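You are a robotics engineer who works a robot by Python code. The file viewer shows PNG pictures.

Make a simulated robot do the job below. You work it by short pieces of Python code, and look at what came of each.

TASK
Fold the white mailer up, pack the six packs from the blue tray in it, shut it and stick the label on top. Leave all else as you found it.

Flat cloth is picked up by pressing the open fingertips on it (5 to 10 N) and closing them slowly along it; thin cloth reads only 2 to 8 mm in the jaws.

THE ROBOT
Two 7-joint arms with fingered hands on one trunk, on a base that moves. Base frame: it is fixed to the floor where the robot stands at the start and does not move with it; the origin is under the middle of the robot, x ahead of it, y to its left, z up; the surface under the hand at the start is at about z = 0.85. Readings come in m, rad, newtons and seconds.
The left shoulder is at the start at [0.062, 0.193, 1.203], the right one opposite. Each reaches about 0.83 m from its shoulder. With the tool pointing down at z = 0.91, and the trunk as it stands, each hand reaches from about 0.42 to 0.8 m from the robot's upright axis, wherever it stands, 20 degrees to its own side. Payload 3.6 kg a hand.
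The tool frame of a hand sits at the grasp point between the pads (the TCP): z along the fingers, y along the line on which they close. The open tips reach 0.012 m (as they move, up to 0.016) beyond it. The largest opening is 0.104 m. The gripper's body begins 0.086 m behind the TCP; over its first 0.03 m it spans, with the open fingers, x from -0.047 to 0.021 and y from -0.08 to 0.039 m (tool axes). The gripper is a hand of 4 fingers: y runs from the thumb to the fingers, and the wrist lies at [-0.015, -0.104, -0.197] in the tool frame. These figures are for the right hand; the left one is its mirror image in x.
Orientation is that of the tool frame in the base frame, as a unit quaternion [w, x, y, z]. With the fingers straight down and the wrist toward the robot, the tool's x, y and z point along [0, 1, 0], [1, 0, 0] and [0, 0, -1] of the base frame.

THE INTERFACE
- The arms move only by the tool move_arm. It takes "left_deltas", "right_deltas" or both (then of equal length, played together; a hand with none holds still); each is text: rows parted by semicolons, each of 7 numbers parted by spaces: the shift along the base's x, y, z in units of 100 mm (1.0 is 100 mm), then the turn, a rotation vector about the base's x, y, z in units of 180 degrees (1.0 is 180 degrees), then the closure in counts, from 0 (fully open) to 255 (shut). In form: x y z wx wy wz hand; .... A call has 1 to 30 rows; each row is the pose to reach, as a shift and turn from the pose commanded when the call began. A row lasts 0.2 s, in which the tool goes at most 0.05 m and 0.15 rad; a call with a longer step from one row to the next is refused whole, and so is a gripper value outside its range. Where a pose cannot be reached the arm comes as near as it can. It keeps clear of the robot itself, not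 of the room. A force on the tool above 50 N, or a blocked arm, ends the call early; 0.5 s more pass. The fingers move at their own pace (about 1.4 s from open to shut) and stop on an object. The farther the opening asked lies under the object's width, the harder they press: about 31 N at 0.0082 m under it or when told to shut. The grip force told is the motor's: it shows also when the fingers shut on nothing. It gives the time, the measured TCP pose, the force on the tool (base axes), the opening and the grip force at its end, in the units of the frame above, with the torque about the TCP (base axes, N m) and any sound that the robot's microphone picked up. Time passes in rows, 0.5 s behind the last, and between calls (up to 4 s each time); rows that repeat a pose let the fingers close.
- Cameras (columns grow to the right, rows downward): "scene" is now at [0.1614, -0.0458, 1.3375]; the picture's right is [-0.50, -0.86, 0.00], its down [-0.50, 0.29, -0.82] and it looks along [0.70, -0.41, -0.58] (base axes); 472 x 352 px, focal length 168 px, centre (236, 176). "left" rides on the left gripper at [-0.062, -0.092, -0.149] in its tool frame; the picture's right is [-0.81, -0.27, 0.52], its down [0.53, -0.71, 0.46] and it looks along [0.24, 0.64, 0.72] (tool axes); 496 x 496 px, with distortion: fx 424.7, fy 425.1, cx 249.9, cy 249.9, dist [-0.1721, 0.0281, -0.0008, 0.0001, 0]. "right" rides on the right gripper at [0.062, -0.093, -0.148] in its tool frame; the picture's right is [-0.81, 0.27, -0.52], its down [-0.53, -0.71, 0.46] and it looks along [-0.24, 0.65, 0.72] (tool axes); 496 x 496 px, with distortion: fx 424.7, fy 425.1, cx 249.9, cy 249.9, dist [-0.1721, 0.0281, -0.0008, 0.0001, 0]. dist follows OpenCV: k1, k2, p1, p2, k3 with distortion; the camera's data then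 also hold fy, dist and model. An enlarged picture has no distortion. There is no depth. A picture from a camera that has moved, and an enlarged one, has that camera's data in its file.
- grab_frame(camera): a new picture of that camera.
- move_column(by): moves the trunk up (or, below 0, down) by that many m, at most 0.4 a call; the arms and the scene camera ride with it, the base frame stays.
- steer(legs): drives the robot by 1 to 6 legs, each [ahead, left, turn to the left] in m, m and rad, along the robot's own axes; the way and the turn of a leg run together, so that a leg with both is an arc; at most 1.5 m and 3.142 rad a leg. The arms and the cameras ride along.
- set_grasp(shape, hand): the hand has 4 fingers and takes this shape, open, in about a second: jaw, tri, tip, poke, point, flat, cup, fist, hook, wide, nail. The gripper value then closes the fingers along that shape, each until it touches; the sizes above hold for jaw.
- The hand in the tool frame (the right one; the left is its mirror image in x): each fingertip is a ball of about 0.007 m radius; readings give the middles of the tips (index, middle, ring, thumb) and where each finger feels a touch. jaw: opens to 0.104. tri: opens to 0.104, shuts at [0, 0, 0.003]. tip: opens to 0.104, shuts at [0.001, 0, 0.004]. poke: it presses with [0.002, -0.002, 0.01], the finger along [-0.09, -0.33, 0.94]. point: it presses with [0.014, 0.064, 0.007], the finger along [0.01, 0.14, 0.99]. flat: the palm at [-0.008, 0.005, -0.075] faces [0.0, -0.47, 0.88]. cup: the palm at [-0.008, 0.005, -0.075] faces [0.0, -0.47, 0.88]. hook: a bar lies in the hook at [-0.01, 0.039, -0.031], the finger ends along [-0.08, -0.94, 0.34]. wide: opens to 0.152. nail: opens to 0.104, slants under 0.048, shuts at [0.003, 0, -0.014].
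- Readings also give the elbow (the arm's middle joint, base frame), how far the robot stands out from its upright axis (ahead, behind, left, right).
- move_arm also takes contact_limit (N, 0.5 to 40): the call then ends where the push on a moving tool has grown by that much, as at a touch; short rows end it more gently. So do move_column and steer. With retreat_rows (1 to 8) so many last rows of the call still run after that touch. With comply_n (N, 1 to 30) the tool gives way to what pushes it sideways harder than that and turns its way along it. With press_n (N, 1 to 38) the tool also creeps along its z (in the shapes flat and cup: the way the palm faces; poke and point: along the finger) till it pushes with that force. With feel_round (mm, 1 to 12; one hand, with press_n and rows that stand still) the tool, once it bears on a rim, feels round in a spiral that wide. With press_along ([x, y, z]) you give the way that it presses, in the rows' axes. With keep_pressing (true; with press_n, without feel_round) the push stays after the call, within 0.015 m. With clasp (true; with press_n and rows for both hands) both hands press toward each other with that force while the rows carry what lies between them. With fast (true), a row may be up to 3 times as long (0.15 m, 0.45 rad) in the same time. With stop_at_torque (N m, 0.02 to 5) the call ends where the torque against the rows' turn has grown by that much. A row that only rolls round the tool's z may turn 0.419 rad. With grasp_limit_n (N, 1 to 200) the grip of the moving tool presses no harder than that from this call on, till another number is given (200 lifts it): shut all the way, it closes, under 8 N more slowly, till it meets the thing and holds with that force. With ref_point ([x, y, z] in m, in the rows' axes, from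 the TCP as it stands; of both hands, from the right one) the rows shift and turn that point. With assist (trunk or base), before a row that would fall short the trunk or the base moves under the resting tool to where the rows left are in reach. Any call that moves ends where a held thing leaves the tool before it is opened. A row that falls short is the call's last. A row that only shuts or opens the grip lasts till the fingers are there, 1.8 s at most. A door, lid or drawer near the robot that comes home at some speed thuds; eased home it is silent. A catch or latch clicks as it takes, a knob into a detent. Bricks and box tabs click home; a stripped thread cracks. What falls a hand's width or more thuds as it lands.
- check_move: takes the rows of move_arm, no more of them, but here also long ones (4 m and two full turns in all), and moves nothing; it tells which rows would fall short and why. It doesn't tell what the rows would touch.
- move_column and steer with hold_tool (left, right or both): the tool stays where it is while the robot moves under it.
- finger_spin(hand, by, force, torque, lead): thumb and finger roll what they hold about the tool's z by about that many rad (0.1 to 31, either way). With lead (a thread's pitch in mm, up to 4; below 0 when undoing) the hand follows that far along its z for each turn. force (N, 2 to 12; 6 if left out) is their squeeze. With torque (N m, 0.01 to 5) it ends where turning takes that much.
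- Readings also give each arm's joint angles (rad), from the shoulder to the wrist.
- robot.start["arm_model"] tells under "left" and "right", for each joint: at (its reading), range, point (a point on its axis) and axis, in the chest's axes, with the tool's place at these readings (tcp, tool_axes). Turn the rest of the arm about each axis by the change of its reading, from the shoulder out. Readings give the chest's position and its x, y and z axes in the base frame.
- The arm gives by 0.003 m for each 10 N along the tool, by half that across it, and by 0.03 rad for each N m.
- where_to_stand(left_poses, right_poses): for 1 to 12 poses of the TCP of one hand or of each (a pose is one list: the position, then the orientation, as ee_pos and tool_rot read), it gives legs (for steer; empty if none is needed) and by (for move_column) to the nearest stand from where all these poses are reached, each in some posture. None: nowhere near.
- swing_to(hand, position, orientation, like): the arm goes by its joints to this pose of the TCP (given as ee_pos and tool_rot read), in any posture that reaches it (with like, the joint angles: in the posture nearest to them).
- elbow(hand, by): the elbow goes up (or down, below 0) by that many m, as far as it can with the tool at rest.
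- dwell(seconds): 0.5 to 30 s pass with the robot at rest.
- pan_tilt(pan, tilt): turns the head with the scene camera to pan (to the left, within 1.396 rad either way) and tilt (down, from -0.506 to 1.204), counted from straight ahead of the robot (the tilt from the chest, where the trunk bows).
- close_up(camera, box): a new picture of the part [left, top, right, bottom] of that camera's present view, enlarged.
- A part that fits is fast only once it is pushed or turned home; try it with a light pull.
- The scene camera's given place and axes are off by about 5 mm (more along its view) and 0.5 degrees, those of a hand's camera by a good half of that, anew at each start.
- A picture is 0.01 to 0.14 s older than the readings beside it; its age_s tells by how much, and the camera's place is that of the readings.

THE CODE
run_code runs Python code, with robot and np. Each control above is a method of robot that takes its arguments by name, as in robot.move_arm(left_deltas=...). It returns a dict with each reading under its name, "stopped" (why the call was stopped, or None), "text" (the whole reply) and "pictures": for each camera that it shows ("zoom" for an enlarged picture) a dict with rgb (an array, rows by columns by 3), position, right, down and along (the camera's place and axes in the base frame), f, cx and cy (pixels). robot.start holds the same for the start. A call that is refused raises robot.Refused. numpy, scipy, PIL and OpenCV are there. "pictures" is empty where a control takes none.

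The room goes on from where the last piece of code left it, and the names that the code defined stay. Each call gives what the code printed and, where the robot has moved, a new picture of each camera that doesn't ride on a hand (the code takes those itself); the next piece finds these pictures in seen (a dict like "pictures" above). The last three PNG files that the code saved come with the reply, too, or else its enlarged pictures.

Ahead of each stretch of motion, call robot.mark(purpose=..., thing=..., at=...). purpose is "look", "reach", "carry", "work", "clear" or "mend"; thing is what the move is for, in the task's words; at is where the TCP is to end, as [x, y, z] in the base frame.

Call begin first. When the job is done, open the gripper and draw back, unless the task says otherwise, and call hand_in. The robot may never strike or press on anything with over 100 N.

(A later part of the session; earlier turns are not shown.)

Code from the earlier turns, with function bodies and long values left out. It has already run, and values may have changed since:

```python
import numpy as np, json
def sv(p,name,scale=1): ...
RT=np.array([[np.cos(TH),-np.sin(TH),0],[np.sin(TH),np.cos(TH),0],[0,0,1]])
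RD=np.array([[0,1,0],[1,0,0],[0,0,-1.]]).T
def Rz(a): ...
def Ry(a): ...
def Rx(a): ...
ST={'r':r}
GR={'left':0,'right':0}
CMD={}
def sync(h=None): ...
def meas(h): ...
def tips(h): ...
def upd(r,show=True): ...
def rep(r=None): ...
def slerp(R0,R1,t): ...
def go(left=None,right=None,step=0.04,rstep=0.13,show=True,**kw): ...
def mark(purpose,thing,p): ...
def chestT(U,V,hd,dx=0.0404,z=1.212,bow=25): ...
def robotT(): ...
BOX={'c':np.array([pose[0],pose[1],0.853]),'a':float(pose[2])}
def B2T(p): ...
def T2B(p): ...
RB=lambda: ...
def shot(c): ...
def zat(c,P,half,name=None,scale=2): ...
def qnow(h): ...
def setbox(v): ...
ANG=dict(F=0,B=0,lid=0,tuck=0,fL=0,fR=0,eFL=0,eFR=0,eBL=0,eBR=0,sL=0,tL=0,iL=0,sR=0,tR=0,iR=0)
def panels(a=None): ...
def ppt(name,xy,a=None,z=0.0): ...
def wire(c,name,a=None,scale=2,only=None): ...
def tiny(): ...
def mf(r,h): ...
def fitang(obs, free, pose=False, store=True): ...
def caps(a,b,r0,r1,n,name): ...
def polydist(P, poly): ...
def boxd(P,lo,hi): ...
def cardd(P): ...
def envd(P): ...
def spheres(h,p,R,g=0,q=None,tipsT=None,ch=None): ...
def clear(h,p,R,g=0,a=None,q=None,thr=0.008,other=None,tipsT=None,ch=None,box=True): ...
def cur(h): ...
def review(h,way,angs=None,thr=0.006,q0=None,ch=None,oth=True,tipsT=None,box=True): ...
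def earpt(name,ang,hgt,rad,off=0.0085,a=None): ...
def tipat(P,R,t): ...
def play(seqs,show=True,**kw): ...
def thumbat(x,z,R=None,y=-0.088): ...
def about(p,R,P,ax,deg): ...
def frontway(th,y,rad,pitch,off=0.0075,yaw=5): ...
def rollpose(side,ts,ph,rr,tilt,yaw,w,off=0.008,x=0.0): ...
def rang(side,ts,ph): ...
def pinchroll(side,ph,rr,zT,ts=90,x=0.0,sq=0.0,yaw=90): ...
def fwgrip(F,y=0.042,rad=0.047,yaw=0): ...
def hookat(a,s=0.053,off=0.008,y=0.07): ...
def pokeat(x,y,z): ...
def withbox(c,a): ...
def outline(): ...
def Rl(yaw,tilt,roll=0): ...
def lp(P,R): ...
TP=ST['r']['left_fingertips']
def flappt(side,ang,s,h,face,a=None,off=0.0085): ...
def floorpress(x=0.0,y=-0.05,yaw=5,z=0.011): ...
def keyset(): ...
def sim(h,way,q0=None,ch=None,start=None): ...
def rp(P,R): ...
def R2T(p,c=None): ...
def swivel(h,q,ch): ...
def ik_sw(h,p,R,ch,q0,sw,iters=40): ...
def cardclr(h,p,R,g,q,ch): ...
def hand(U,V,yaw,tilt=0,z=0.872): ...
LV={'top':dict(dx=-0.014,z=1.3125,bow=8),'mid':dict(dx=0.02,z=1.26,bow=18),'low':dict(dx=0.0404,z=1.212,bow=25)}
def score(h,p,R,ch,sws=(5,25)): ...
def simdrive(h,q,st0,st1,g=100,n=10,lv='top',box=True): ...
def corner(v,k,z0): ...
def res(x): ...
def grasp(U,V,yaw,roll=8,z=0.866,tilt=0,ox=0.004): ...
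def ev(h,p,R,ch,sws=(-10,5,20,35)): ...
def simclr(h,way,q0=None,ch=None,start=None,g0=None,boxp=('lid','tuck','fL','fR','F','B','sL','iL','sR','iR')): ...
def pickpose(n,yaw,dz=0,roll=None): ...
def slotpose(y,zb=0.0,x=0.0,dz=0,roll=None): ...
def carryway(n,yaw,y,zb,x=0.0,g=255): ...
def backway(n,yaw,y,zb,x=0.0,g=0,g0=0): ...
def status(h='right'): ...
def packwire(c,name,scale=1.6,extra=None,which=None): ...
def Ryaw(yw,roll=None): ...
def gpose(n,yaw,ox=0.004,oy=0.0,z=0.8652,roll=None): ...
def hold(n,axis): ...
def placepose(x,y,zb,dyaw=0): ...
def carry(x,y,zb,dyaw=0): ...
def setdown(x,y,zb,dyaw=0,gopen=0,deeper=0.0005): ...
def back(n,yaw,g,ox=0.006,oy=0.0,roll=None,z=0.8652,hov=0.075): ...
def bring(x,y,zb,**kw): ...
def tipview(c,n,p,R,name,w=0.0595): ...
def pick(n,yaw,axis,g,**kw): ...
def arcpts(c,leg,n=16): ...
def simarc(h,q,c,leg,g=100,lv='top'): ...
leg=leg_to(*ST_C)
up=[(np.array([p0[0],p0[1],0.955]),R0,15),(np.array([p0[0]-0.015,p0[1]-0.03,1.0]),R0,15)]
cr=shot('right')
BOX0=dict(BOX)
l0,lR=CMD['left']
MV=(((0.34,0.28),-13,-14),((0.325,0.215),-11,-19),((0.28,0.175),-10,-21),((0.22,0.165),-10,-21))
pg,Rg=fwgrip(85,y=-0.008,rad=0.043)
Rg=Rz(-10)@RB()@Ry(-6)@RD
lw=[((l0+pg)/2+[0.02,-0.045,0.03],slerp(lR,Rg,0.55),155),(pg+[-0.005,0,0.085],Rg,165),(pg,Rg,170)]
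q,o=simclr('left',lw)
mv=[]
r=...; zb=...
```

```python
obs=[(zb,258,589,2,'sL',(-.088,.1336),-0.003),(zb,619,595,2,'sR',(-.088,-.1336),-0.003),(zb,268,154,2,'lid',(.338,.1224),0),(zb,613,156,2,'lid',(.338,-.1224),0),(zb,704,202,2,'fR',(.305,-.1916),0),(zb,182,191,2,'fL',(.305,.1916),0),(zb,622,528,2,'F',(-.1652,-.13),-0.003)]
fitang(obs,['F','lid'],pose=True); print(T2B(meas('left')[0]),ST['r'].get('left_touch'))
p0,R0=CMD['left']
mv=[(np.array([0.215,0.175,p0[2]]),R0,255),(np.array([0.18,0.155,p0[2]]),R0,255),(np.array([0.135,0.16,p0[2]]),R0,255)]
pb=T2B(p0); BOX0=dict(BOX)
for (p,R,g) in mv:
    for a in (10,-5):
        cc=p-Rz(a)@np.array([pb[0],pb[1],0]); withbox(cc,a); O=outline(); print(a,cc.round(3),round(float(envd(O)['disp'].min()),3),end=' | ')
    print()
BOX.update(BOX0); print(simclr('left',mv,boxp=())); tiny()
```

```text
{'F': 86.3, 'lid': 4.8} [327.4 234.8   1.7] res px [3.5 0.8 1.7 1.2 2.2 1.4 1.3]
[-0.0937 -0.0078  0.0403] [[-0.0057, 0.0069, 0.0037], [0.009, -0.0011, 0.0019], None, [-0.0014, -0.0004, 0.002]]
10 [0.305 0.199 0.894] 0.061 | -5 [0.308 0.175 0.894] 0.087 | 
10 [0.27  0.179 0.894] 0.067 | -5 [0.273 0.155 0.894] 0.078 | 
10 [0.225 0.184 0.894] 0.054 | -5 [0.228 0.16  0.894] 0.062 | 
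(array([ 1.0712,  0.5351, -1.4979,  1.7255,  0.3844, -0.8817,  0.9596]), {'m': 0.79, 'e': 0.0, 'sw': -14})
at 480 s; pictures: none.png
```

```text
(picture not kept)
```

```python
mark('carry','white mailer',mv[-1][0])
r=go(left=mv,step=0.022)
withbox((0.227,0.168),0); zb=zat('scene',B2T([0.03,0,0.13]),90); wire(zb,'a.png')
```

```text
>> left_touch: [[-0.007, 0.0065, 0.0037], [0.0092, 0.0005, 0.0035], [0.0254, -0.0072, -0.0022], [0.0003, 0.0004, 0.0024]]
  >> left joints allow a turn about the tool's z of: [0.524, -2.967]
  >> stops so far: 1
t 481.7 stopped None
L p [0.1354 0.1599 0.8942] F [ 1.4 -0.5 -0.6] w 0.0004 g 21.4 q [ 1.08  0.54 -1.51  1.73  0.37 -0.88  0.98] elb [-0.08  0.49  1.14]
R p [-0.2098 -0.5413  0.9986] F [-0.3 -0.  -0.3] w 0.0959 g 0.0 q [ 1.62  2.22 -1.94  1.52  1.73 -0.48  0.02] elb [-0.48 -0.29  1.32]
at 482 s; pictures: scene, a.png
```

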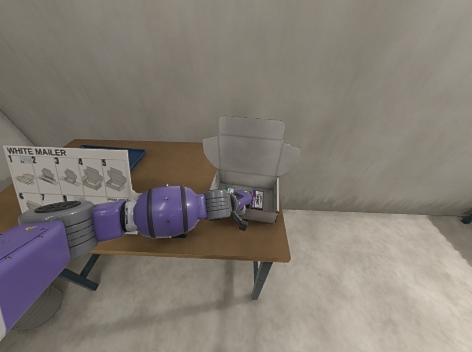

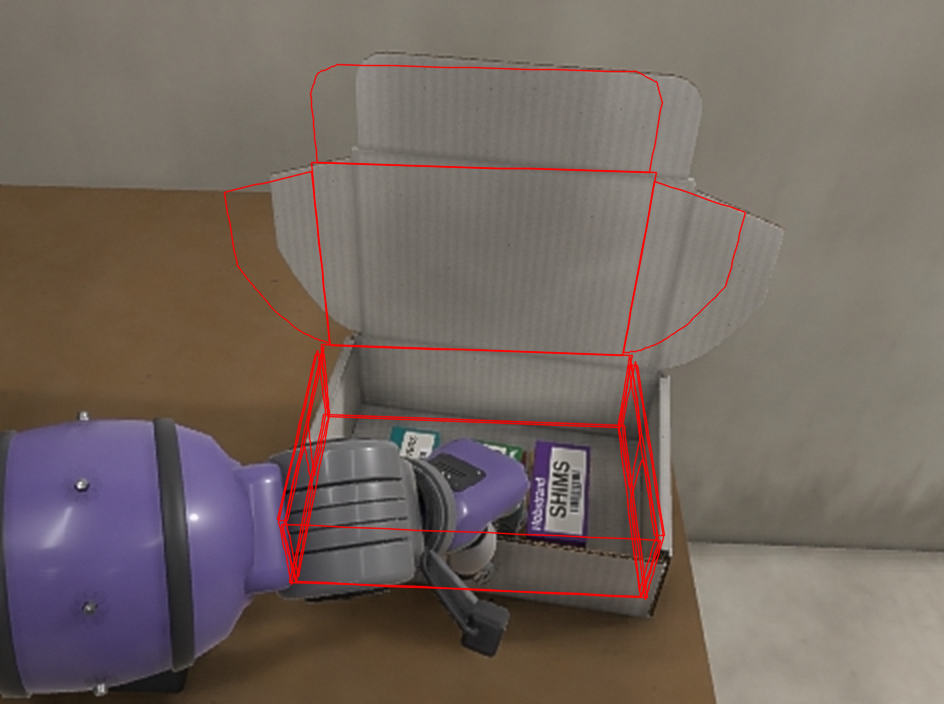

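```python
obs=[(zb,651,614,2,'sR',(-.088,-.1336),-0.003),(zb,352,148,2,'lid',(.338,.1224),0),(zb,694,179,2,'lid',(.338,-.1224),0),(zb,783,229,2,'fR',(.305,-.1916),0),(zb,271,173,2,'fL',(.305,.1916),0),(zb,667,557,2,'F',(-.1652,-.13),-0.003),(zb,357,334,2,'B',(.1652,.13),0),(zb,665,370,2,'B',(.1652,-.13),0)]
fitang(obs,['F','B','lid','fL'],pose=True)
TPS={'left':[[-0.002,0.0,0.003]]+[list(t) for t in TP[1:]]}; TPS['right']=[[-t[0],t[1],t[2]] for t in TPS['left']]
def fp(h,P,yaw,tilt,roll=0):
    R=RB()@Rz(yaw)@Rx(roll)@Ry(tilt)@RD; return (tipat(np.asarray(P,float),R,np.array(TPS[h][0])),R,0)
FLAP=[(-14,0.118,10,-20,0),(15,0.118,14,-21,0),(45,0.115,22,-26,0),(75,0.108,30,-34,0),(103,0.098,34,-43,-2),(128,0.088,32,-51,-6),(150,0.08,28,-57,-11),(167,0.076,24,-60,-15),(178,0.075,22,-60,-19)]
def flapway(side):
    h='left' if side=='L' else 'right'; sg=-1 if side=='L' else 1; L0=ANG['lid']
    W=[fp(h,flappt(side,an,s,0.054,'out',{'lid':L0+dl}),sg*yw,tl) for an,s,yw,tl,dl in FLAP]
    A=[{'f'+side:max(an,0),'lid':L0+dl} for an,s,yw,tl,dl in FLAP]
    return W,A
WR,AR=flapway('R'); WL,AL=flapway('L')
preR=[fp('right',B2T([0.06,-0.27,0.235]),25,-22),fp('right',B2T([0.125,-0.225,0.225]),12,-20)]
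sync('right'); q=review('right',preR+WR,[{}]*2+AR,tipsT=TPS['right'],oth=False,thr=0.004); print(sim('right',preR+WR)[:,7].min())
print()
preL=[fp('left',B2T([0.03,0.22,0.225]),-15,-22),fp('left',B2T([0.09,0.235,0.228]),-10,-20),fp('left',B2T([0.125,0.215,0.22]),-10,-20)]
q=review('left',preL+WL,[{}]*3+AL,tipsT=TPS['left'],oth=False,thr=0.004)
tiny()
```

```text
{'F': 86.8, 'B': 85.5, 'lid': 1.3, 'fL': -9.2} [231.1 154.3  -7. ] res px [2.9 1.  1.6 3.2 0.7 1.3 3.2 1.6]
0 [ 0.06  -0.272  0.238] m0.69  {}
1 [ 0.124 -0.227  0.228] m0.83  {}
2 [ 0.122 -0.175  0.196] m0.88  {'fR:thumbTip': 3}
3 [ 0.095 -0.179  0.198] m0.88  {'fR:indexP': 1, 'fR:index': -1, 'fR:indexTip': 2}
4 [ 0.068 -0.17   0.196] m0.83  {'fR:indexP': -2, 'fR:index': -3, 'fR:indexTip': 2}
5 [ 0.049 -0.149  0.19 ] m0.79  {'fR:indexP': -2, 'fR:index': -1, 'fR:indexTip': 1}
6 [ 0.047 -0.123  0.182] m0.85  {'fR:index': 3, 'fR:indexTip': 1}
7 [ 0.058 -0.1    0.173] m0.94  {'fR:indexTip': 1}
8 [ 0.077 -0.084  0.165] m0.75  {'fR:indexTip': 2}
9 [ 0.094 -0.075  0.157] m0.44  {'fR:indexTip': 2}
10 [ 0.109 -0.072  0.152] m0.36  {'lid:indexTip': 3, 'fR:indexTip': 2}
0.34629892041366395

0 [0.029 0.222 0.228] m0.94  {}
1 [0.089 0.237 0.231] m1.07  {}
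2 [0.124 0.217 0.223] m1.00  {}
3 [0.122 0.175 0.196] m0.95  {'fL:thumbTip': 3}
4 [0.095 0.179 0.198] m1.04  {'fL:indexP': 1, 'fL:index': -1, 'fL:indexTip': 2}
5 [0.068 0.17  0.196] m1.00  {'fL:indexP': -2, 'fL:index': -3, 'fL:indexTip': 1}
6 [0.049 0.149 0.19 ] m0.82  {'fL:indexP': -2, 'fL:index': -1, 'fL:indexTip': 2}
7 [0.047 0.123 0.182] m0.86  {'fL:index': 3, 'fL:indexTip': 1}
8 [0.058 0.1   0.173] m1.05  {'fL:indexTip': 1}
9 [0.077 0.084 0.165] m0.97  {'fL:indexTip': 1}
10 [0.094 0.075 0.157] m0.87  {'fL:indexTip': 2}
11 [0.109 0.072 0.152] m0.81  {'lid:indexTip': 3, 'fL:indexTip': 2}
at 482 s; pictures: none.png
```

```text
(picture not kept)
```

```python
l0,lR=CMD['left']; p0,R0=CMD['right']
lw=[(l0+[0,0,0.08],lR,140),(B2T([-0.06,0.12,0.19]),slerp(lR,preL[0][1],0.6),140),(preL[0][0],preL[0][1],140)]
rw=[(p0*0.7+preR[0][0]*0.3+[0.03,-0.04,0.02],slerp(R0,preR[0][1],0.3),60),(p0*0.3+preR[0][0]*0.7+[0.02,-0.04,0.02],slerp(R0,preR[0][1],0.7),110),(preR[0][0],preR[0][1],140)]
print(simclr('left',lw)); print(simclr('right',rw))
mark('reach','white mailer',WR[0][0])
r=go(left=[(l0,lR,140)],show=False); print(r['left_width'])
r=go(left=lw,right=rw,step=0.045,rstep=0.14,show=False); print(r['stopped'])
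for h in('right','left'): r=upd(robot.set_grasp(shape='poke',hand=h),False); GR[h]=0
r=go(right=preR[1:]+WR[:1],step=0.035,show=False); print(r['stopped'],r.get('right_touch'),r['right_fingertips'][0])
zb=zat('scene',B2T([0.03,0,0.15]),100); wire(zb,'a.png'); sv(shot('right'),'b.png',1.4)
```

```text
(array([ 1.406 ,  0.9427, -1.4047,  1.5727,  0.967 , -0.5128,  0.502 ]), {'m': 0.54, 'e': 0.0001, 'sw': -4, 'F': (-2, 'indexTip')})
(array([ 1.6143,  1.1519, -1.6832,  1.6487,  1.0751, -0.3878,  0.5106]), {'m': 0.36, 'e': 0.0, 'sw': 7})
0.0444
None
None None [0.0019, 0.0013, 0.0037]
at 492 s; pictures: scene, a.png, b.png
```

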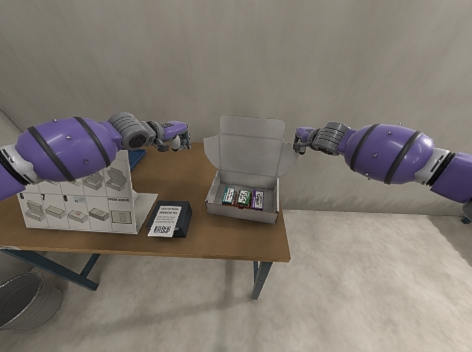

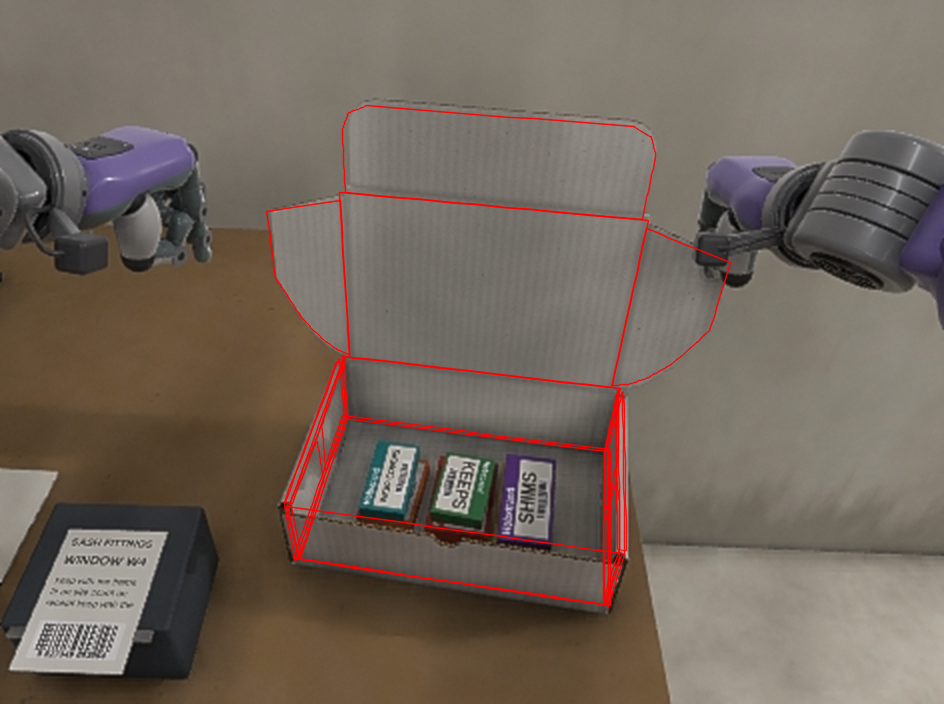

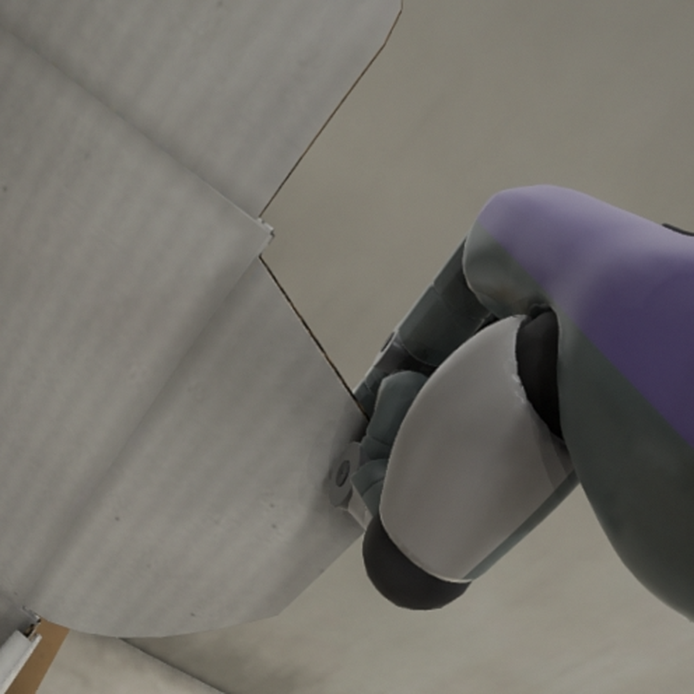

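```python
mark('work','white mailer',WR[-1][0])
r=go(right=WR[1:]+[WR[-1]]*2,step=0.03,rstep=0.13); print(mf(r,'right'),r['right_fingertips'][0])
ANG.update(fR=176); zb=zat('scene',B2T([0.03,0,0.15]),100); wire(zb,'a.png',a={'lid':-17}); sv(shot('right'),'b.png',1.4); sv(shot('left'),'c.png',1.4)
```

```text
>> left_mean force: [0.1, -0.03, -0.03]
  >> right_mean force: [-3.32, -0.85, 8.77]
  >> right_touch: [-, [-0.0084, -0.0004, -0.0298], -, [0.0087, 0.0003, -0.0342]]
  >> right joints allow a turn about the tool's z of: [0.524, -5.061]
  >> stops so far: 1
t 495.7 stopped None
L p [0.2857 0.3711 1.0797] F [ 0.  -0.1  0.3] w 0.0 g 0.0 q [ 1.38  0.94 -1.38  1.57  0.96 -0.52  0.49] elb [-0.12  0.59  1.25]
R p [0.329  0.0692 1.0087] F [-2.9 -1.4  8.1] w 0.0002 g 0.0 q [ 0.52  0.07 -0.18  1.24 -0.86  0.14  0.99] elb [-0.17 -0.04  1.03]
[-2.6245 -2.2039  8.77  ] [0.002, 0.0019, 0.0052]
at 496 s; pictures: scene, a.png, b.png, c.png
```

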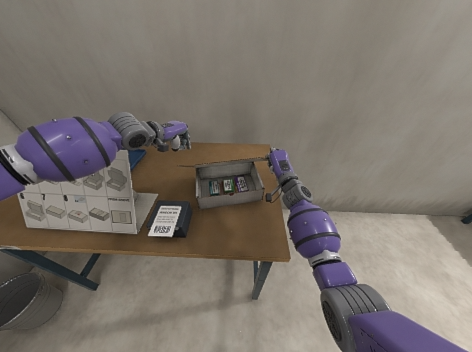

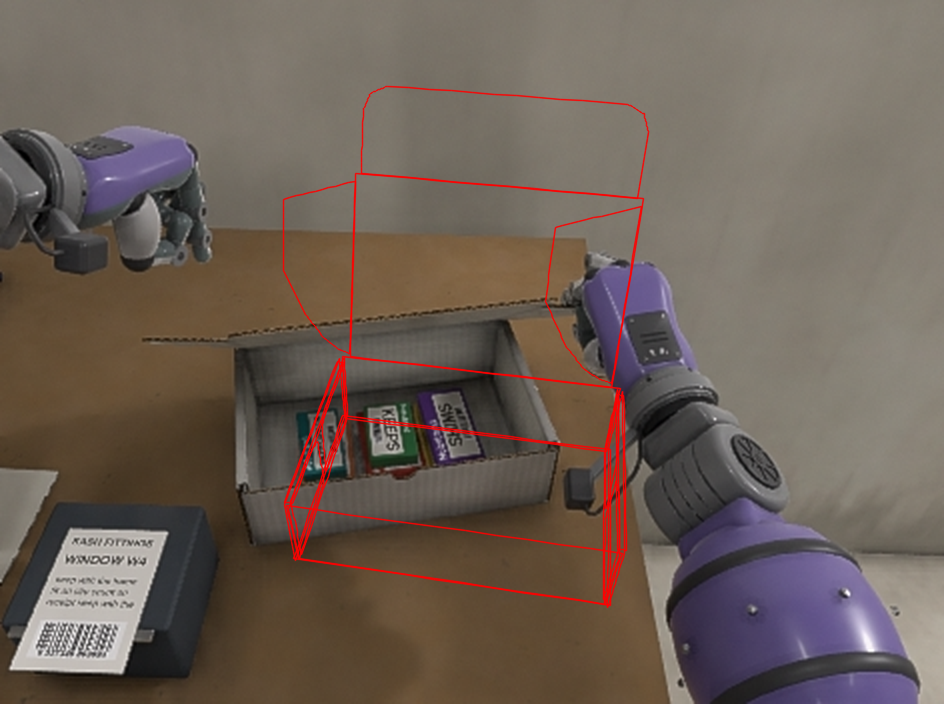

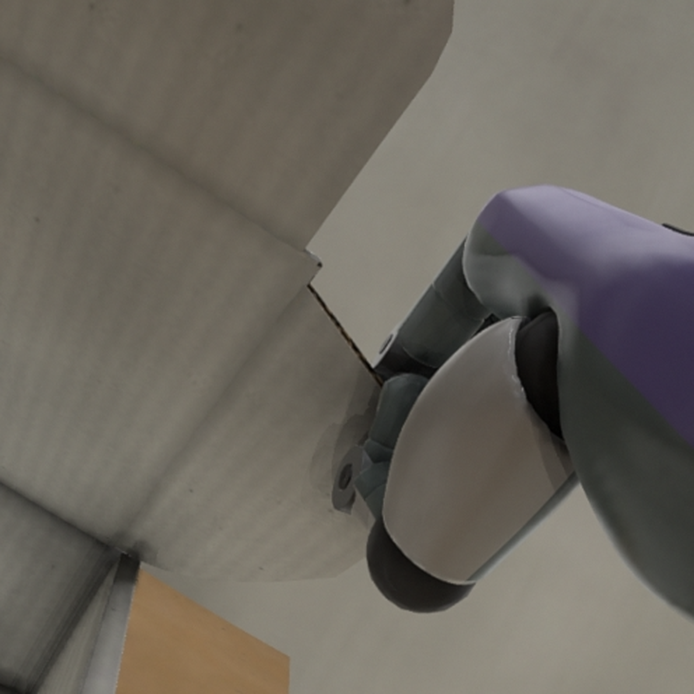

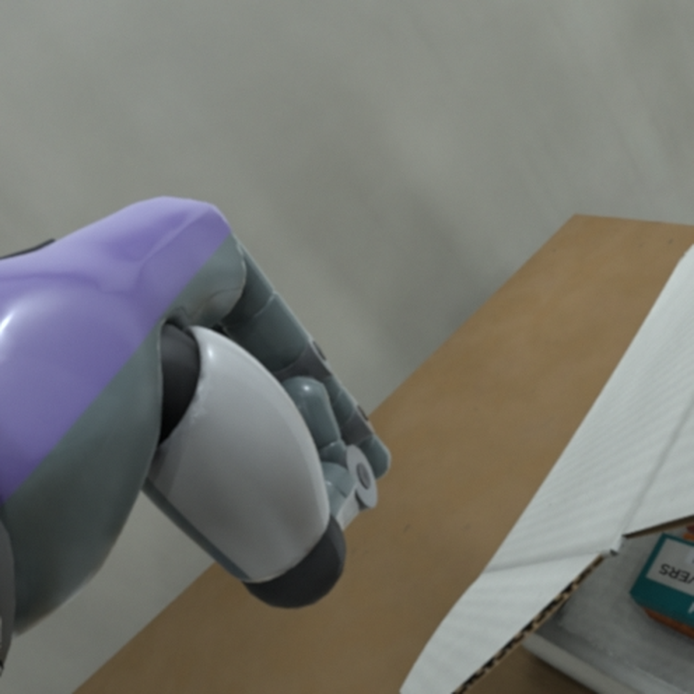

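```python
cr=shot('right'); cl=shot('left')
zb=zat('scene',B2T([0.05,0.04,0.06]),65,'a.png')
zat('right',meas('right')[0]+meas('right')[1]@[0,0,-0.03],120,'b.png',1.6); sv(cl,'c.png',1.5)
```

```text
at 496 s; pictures: a.png, b.png, c.png
```

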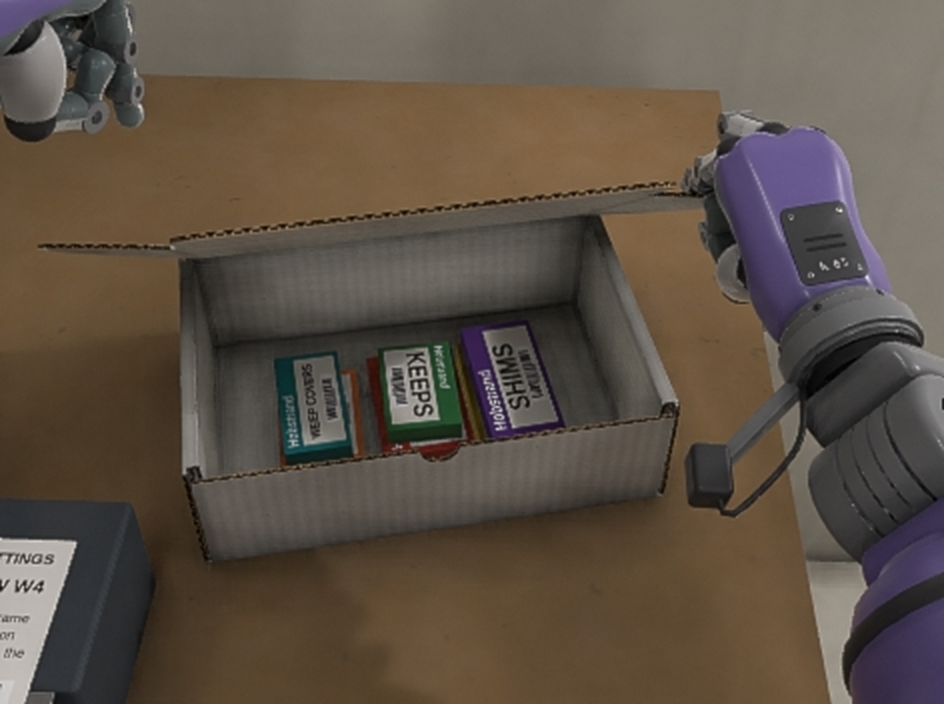

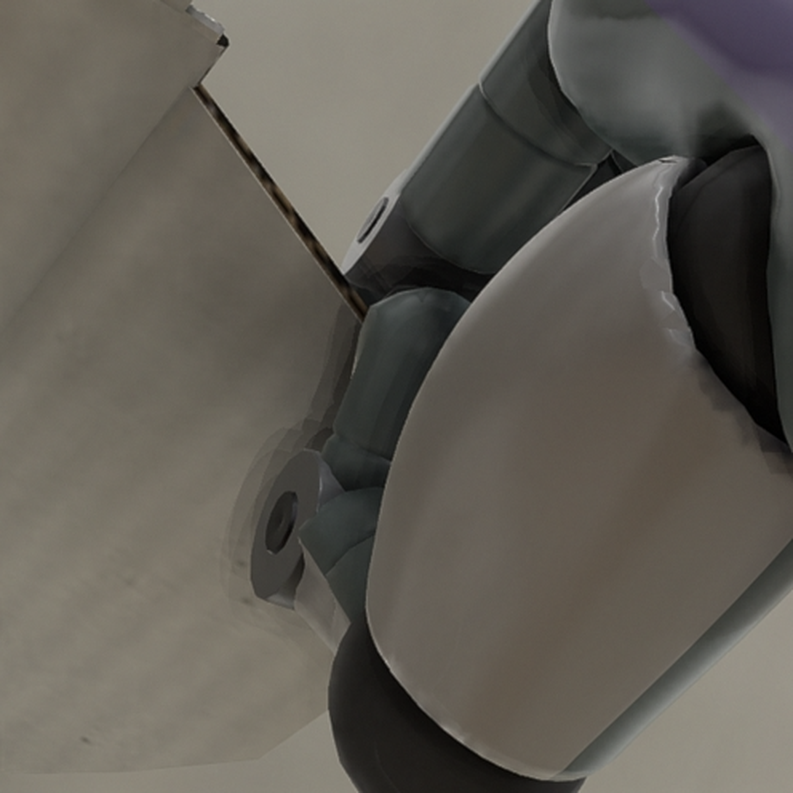

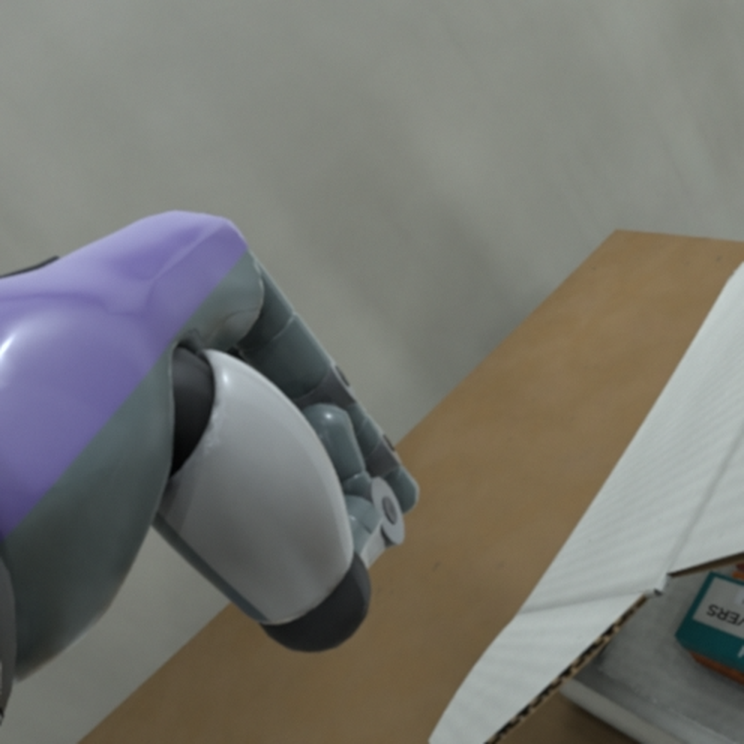

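```python
obs=[(zb,209,561,2,'sL',(-.088,.1336),-0.003),(zb,663,494,2,'sR',(-.088,-.1336),-0.003),(zb,195,480,2,'F',(-.1652,.13),-0.003),(zb,672,415,2,'F',(-.1652,-.13),-0.003),(zb,421,454,2,'F',(-.1652,.011),-0.0015),(zb,460,448,2,'F',(-.1652,-.011),-0.0015),(zb,38,246,2,'fL',(.305,.1916),0),(zb,218,346,2,'base',(.0852,.125),0),(zb,577,303,2,'base',(.0852,-.125),0),
(cl,662,592,1.5,'lid',(.338,.1224),0),(cl,430,738,1.5,'fL',(.305,.1916),0),(cr,321,262,1.4,'lid',(.338,-.1224),0),(cr,312,286,1.4,'fR',(.328,-.1224),0),(cr,336,576,1.4,'fR',(.239,-.1916),0),(cr,133,556,1.4,'B',(.1652,-.125),0)]
setbox([0.3,0.22,10]); ANG.update(lid=45,fR=0,fL=-5)
fitang(obs,['F','B','lid','fR','fL'],pose=True)
p,R=meas('right'); print('TCP in box',T2B(p).round(4))
for xy in ((.305,-.1916),(.239,-.1916),(.328,-.1224)): print(xy,((ppt('fR',xy)-p)@R).round(4))
M=panels()['fR'][0]; print('flap axes in table: along lid',(RB()@M[:3,0]).round(2),'outward',(-RB()@M[:3,1]).round(2),'inner normal',(RB()@M[:3,2]).round(2))
wire(zb,'a.png'); wire(cr,'b.png',scale=1.4)
```

```text
{'F': 84.7, 'B': 88.9, 'lid': 49.6, 'fR': 5.6, 'fL': -14.6} [290.4 225.4  12.8] res px [ 4.5  1.7  2.7  3.3  3.9  3.3 15.6  3.6  1.5 13.   9.1  6.3  6.4  4.4  8.4]
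TCP in box [ 0.003  -0.1609  0.1557]
(0.305, -0.1916) [-0.0292 -0.0067 -0.0266]
(0.239, -0.1916) [-0.0309 -0.02    0.0381]
(0.328, -0.1224) [ 0.04    0.0065 -0.0454]
flap axes in table: along lid [-0.73 -0.17  0.66] outward [ 0.16 -0.98 -0.07] inner normal [-0.66 -0.05 -0.75]
at 496 s; pictures: a.png, b.png
```

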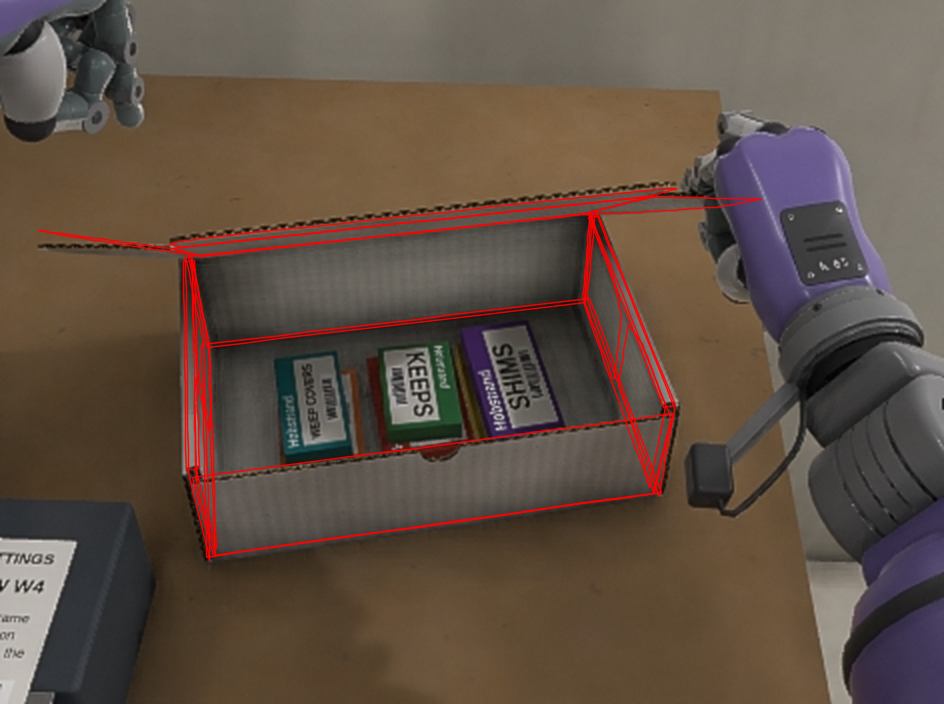

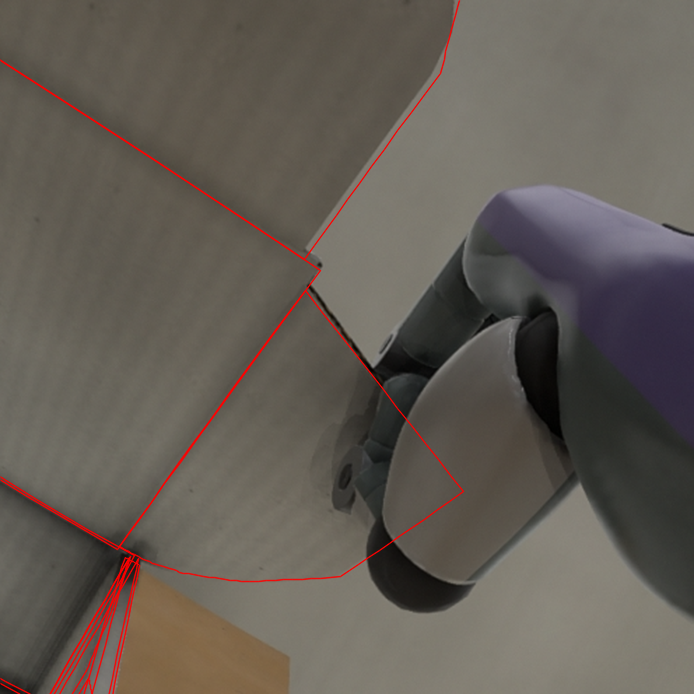

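```python
sync(); l0,lR=CMD['left']; p0,R0=CMD['right']
print(T2B(tips('left')[0]))
lw=[fp('left',B2T([0.06,0.2,0.25]),-20,-22),fp('left',B2T([0.06,0.265,0.255]),-20,-22)]
review('left',lw,[{'lid':50},{'lid':10}],tipsT=TPS['left'])
e=RB()@panels()['lid'][0][:3,0]; fx=RB()@np.array([1.,0,0]); fy=RB()@np.array([0,1.,0])
rw=[(p0+e*0.012,R0,0),(p0+e*0.024+fx*0.004+[0,0,0.006]-fy*0.008,R0,0),(p0+e*0.032+fx*0.02+[0,0,0.024]-fy*0.03,RB()@Ry(8)@RB().T@R0,0),(p0+e*0.03+fx*0.04+[0,0,0.045]-fy*0.075,RB()@Ry(20)@RB().T@R0,0)]
print(sim('right',rw)[:,7:].min(0),[T2B(w[0]).round(3) for w in rw])
mark('mend','white mailer',rw[-1][0])
r=go(left=lw,step=0.04,show=False)
r=go(right=rw[:2]+[rw[1]],step=0.008,show=False); print(r['stopped'],r.get('right_touch'),r['right_contact_force'])
r=go(right=rw[2:],step=0.02)
zb=zat('scene',B2T([0.03,0,0.15]),100); wire(zb,'a.png',a={'lid':19})
```

```text
[0.0267 0.1411 0.2234]
0 [0.06  0.202 0.253] m0.96  {}
1 [0.06  0.267 0.258] m0.99  {}
[0.5185 0.    ] [array([-0.006, -0.161,  0.164]), array([-0.011, -0.169,  0.178]), array([-0.001, -0.191,  0.201]), array([ 0.021, -0.236,  0.221])]
None [[0.0049, -0.0024, -0.0161], None, None, None] [1.3, -0.5, 0.6]
  >> right joints allow a turn about the tool's z of: [2.443, -1.396]
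  >> stops so far: 1
t 500.2 stopped None
L p [0.2902 0.4995 1.1096] F [ 0.1  0.  -0.2] w 0.0 g 0.1 q [ 1.41  1.11 -1.33  1.52  0.99 -0.58  0.54] elb [-0.15  0.62  1.27]
R p [0.3649 0.0008 1.0708] F [-0.3  0.1 -0.1] w 0.0002 g 0.1 q [ 1.17  0.68 -1.18  1.34  0.06 -0.36  1.16] elb [-0.09 -0.2   1.18]
at 500 s; pictures: scene, a.png
```

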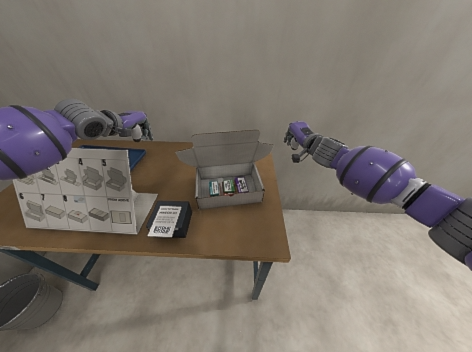

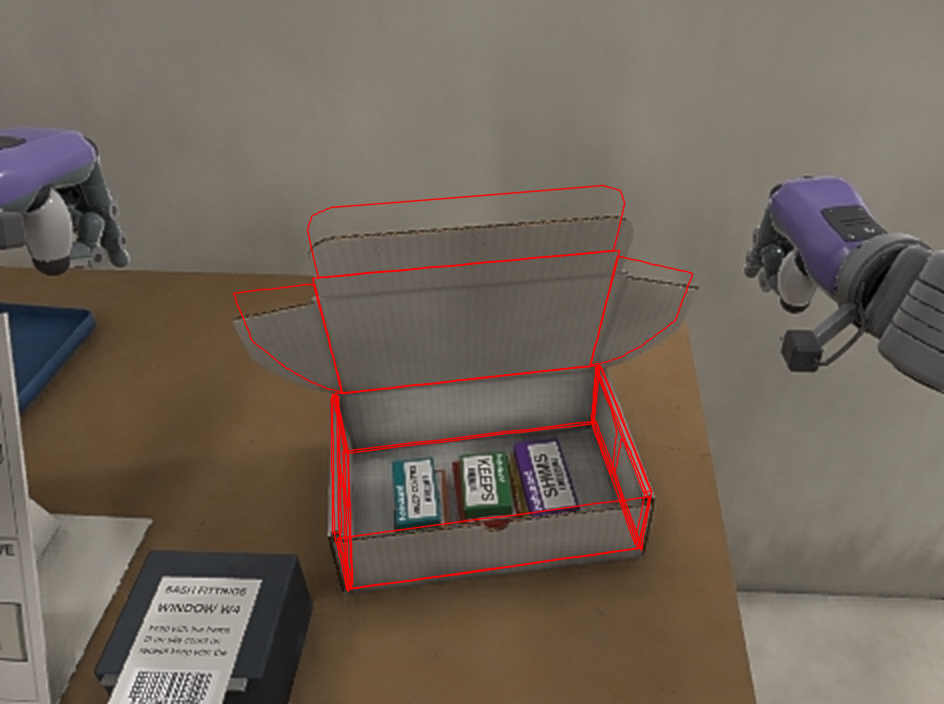

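```python
obs=[(zb,346,591,2,'sL',(-.088,.1336),-0.003),(zb,644,552,2,'sR',(-.088,-.1336),-0.003),(zb,337,539,2,'F',(-.1652,.13),-0.003),(zb,650,501,2,'F',(-.1652,-.13),-0.003),(zb,233,321,2,'fL',(.305,.1916),0),(zb,699,287,2,'fR',(.305,-.1916),0),(zb,312,298,2,'lid',(.338,.1224),0),(zb,626,271,2,'lid',(.338,-.1224),0),(zb,341,393,2,'B',(.1652,.125),0),(zb,595,366,2,'B',(.1652,-.125),0)]
ANG.update(lid=27); fitang(obs,['F','B','lid','fR','fL'],pose=True)
c=robotT(); leg=[0.08,0,0]
for h in('left','right'): print(h,simarc(h,qnow(h),c,leg,200))
ch=chestT(c[0]+0.08,c[1],c[2],**LV['top'])
def AL_(al): return {'lid':al+90-ANG['B']}          # al: lid angle from upright, forward positive
def lidpt(al,s,y,face='in',off=0.0075): return ppt('lid',(.1652+s,y),AL_(al),off if face=='in' else -0.003-off)
A0=ANG['lid']+ANG['B']-90; print('lid from upright',A0)
sup=[fp('left',lidpt(a,0.105,0.06,off=o),-22,tl) for a,o,tl in ((A0,0.03,-68),(A0,0.0075,-68),(12,0.0075,-62),(-5,0.0075,-58))]
toS=[fp('left',B2T([0.06,0.26,0.22]),-22,-35),fp('left',B2T([-0.03,0.225,0.17]),-25,-52),fp('left',B2T([-0.045,0.14,0.15]),-25,-64)]
q=review('left',toS+sup,[{}]*5+[AL_(12),AL_(-5)],tipsT=TPS['left'],oth=False,ch=ch,thr=0.006)
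tiny()
```

```text
{'F': 85.5, 'B': 89.0, 'lid': 26.1, 'fR': 1.3, 'fL': -5.3} [290.1 225.1  12.1] res px [2.  0.5 0.9 0.9 0.9 0.5 2.5 0.6 0.4 0.6]
left {'table': 0.243, 'disp': 0.205, 'label': 0.224, 'card': 0.05, 'wall': 0.42, 'lid': 0.142, 'tuck': 0.124, 'fL': 0.085, 'fR': 0.367, 'F': 0.255, 'sR': 0.412, 'sL': 0.205}
right {'table': 0.198, 'disp': 0.374, 'label': 0.392, 'card': 0.496, 'wall': 0.359, 'lid': 0.1, 'tuck': 0.08, 'fL': 0.311, 'fR': 0.039, 'F': 0.181, 'sR': 0.154, 'sL': 0.349}
lid from upright 25.056514812705956
0 [0.059 0.262 0.222] m0.62  {'card:thenar': 24, 'card:palm': 17}
1 [-0.031  0.228  0.172] m0.48  {}
2 [-0.047  0.143  0.151] m0.59  {'disp:wrist': 26, 'label:wrist': 17}
3 [0.013 0.063 0.16 ] m0.82  {'disp:wrist': 12, 'disp:forearm': 18, 'label:wrist': 19, 'label:forearm': 11}
4 [0.034 0.063 0.169] m0.85  {'disp:wrist': 20, 'disp:forearm': 21, 'label:wrist': 25, 'label:forearm': 19, 'lid:index': 2, 'lid:indexTip': 1, 'lid:middleP': -8, 'lid:middle': -3, 'lid:ringP': -1, 'lid:ring': 6, 'tuck:middleP': 2}
5 [0.056 0.063 0.179] m0.82  {'lid:index': 3, 'lid:indexTip': 1, 'lid:middleP': -6, 'lid:middle': 2, 'lid:ringP': 2, 'tuck:middleP': 5}
6 [0.087 0.063 0.184] m0.88  {'lid:index': 4, 'lid:indexTip': 1}
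at 500 s; pictures: none.png
```

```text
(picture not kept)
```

```python
import linecache, inspect, re
keys=[k for k in linecache.cache if k.startswith('code')]
print(len(keys), keys[-5:])
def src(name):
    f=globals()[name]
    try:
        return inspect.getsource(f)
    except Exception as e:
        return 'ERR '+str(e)
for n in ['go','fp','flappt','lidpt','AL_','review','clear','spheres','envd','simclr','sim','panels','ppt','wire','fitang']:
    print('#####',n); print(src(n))
```

```text
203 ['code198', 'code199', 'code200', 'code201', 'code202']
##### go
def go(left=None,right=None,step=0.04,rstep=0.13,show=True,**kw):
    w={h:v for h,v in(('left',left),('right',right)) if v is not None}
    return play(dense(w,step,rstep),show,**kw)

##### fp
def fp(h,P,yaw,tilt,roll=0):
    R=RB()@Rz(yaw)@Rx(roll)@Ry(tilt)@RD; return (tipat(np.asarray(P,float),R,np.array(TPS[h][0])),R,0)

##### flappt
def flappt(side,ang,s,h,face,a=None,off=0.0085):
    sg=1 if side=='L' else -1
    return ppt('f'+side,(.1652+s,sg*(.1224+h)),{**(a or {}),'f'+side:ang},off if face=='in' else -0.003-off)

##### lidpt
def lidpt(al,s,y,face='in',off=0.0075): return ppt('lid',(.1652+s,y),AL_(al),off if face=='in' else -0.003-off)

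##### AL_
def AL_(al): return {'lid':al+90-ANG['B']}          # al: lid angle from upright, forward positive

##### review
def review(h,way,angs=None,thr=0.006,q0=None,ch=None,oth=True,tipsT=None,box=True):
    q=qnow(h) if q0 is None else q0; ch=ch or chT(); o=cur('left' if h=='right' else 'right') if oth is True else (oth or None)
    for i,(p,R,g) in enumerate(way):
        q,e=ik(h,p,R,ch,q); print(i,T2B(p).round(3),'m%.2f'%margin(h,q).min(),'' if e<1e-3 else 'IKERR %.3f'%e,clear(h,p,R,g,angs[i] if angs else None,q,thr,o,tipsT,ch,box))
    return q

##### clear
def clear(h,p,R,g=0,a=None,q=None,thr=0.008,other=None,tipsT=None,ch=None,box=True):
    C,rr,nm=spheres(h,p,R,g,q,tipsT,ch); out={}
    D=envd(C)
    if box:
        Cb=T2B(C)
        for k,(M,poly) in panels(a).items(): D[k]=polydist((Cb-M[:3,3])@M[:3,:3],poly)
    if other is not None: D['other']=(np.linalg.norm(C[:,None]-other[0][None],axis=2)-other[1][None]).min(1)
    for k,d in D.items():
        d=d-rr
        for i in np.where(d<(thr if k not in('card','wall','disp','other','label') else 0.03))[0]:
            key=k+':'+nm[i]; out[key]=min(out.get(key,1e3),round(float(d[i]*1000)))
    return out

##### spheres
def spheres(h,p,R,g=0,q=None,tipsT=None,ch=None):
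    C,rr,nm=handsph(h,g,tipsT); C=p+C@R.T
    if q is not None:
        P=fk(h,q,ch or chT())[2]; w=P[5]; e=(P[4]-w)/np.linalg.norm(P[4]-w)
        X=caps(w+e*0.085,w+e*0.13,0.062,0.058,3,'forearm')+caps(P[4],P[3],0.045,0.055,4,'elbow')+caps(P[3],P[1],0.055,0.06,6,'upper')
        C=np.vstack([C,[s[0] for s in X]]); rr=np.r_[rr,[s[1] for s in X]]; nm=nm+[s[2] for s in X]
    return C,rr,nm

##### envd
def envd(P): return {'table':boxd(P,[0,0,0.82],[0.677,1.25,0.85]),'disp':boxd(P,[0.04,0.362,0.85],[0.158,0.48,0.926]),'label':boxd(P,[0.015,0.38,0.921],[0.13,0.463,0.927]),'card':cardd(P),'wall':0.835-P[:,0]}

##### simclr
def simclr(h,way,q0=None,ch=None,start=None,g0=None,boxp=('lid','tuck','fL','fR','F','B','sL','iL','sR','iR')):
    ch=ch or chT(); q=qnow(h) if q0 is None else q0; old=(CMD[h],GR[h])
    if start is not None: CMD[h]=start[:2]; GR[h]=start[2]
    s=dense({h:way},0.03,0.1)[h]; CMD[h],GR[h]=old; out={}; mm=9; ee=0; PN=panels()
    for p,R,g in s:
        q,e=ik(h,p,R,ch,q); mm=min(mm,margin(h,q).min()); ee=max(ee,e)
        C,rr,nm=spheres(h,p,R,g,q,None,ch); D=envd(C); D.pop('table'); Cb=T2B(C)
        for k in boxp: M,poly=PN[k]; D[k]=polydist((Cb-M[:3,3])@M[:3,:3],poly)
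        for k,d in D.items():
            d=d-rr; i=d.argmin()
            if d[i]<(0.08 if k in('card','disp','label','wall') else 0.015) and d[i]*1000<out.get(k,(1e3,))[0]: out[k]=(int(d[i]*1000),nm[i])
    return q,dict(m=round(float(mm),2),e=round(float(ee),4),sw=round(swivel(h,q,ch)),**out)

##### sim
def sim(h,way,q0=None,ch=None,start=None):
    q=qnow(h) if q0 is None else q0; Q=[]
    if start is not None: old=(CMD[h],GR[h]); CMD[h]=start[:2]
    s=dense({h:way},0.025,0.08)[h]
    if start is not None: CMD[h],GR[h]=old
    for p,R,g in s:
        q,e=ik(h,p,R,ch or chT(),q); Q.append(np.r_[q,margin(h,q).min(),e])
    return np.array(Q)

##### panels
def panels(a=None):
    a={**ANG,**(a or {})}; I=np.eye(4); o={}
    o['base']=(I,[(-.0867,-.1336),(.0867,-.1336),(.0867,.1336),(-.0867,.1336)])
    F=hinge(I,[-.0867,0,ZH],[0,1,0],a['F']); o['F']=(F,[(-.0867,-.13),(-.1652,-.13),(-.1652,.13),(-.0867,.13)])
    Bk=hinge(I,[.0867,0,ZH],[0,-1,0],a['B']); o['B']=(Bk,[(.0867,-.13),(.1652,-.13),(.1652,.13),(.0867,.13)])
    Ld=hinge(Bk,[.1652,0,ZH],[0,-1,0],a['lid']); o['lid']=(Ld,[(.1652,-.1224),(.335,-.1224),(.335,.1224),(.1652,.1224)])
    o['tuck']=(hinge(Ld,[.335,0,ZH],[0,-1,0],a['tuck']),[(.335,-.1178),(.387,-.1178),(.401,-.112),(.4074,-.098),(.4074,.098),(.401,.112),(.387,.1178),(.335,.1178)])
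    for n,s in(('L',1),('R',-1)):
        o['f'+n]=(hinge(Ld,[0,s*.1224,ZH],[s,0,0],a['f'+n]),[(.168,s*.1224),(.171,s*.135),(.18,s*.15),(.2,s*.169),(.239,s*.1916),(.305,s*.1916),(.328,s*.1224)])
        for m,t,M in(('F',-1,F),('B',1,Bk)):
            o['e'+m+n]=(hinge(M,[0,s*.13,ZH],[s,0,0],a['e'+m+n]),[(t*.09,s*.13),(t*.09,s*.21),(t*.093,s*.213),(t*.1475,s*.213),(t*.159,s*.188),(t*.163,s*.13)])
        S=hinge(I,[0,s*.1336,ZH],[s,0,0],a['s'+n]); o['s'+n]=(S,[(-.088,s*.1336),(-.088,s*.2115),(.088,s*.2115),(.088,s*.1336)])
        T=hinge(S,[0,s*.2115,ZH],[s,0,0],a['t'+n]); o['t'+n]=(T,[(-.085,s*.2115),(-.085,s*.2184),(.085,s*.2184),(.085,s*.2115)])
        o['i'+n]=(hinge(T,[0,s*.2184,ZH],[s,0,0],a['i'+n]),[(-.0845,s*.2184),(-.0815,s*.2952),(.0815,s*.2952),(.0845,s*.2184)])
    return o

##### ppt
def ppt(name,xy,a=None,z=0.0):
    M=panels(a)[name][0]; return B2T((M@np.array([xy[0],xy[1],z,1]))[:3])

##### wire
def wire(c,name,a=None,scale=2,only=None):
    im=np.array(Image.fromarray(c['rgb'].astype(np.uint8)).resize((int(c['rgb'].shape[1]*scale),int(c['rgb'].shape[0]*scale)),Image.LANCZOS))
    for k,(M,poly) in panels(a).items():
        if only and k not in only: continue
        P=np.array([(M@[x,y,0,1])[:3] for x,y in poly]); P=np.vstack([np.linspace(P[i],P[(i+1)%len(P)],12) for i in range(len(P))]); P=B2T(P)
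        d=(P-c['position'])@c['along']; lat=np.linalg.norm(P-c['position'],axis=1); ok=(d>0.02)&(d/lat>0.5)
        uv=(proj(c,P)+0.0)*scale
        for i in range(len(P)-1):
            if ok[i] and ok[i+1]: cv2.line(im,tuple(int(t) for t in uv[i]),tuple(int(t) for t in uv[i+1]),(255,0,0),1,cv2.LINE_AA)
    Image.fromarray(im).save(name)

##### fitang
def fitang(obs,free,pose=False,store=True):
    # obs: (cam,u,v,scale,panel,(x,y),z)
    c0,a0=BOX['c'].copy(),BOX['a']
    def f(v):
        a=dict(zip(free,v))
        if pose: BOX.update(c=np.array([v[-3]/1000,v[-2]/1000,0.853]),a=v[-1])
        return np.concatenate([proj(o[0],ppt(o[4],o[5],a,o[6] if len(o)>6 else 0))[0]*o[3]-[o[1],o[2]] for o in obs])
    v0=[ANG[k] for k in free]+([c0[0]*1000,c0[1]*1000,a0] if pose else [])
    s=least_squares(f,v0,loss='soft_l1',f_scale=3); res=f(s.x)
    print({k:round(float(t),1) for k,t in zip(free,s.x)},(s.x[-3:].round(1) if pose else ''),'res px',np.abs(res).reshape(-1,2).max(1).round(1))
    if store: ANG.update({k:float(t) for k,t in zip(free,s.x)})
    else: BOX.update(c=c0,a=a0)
at 500 s; pictures: none, as the robot has not moved
```

```python
cs=shot('scene'); cl=shot('left'); cr=shot('right')
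wire(cs,'a.png',scale=2.2); wire(cl,'b.png',scale=1.6); wire(cr,'c.png',scale=1.6)
rep()
```

```text
>> right joints allow a turn about the tool's z of: [2.443, -1.396]
  >> stops so far: 1
t 500.2 stopped None
L p [0.2902 0.4995 1.1096] F [ 0.1  0.  -0.2] w 0.0 g 0.1 q [ 1.41  1.11 -1.33  1.52  0.99 -0.58  0.54] elb [-0.15  0.62  1.27]
R p [0.3649 0.0008 1.0708] F [-0.3  0.1 -0.1] w 0.0002 g 0.1 q [ 1.17  0.68 -1.18  1.34  0.06 -0.36  1.16] elb [-0.09 -0.2   1.18]
at 500 s; pictures: a.png, b.png, c.png
```

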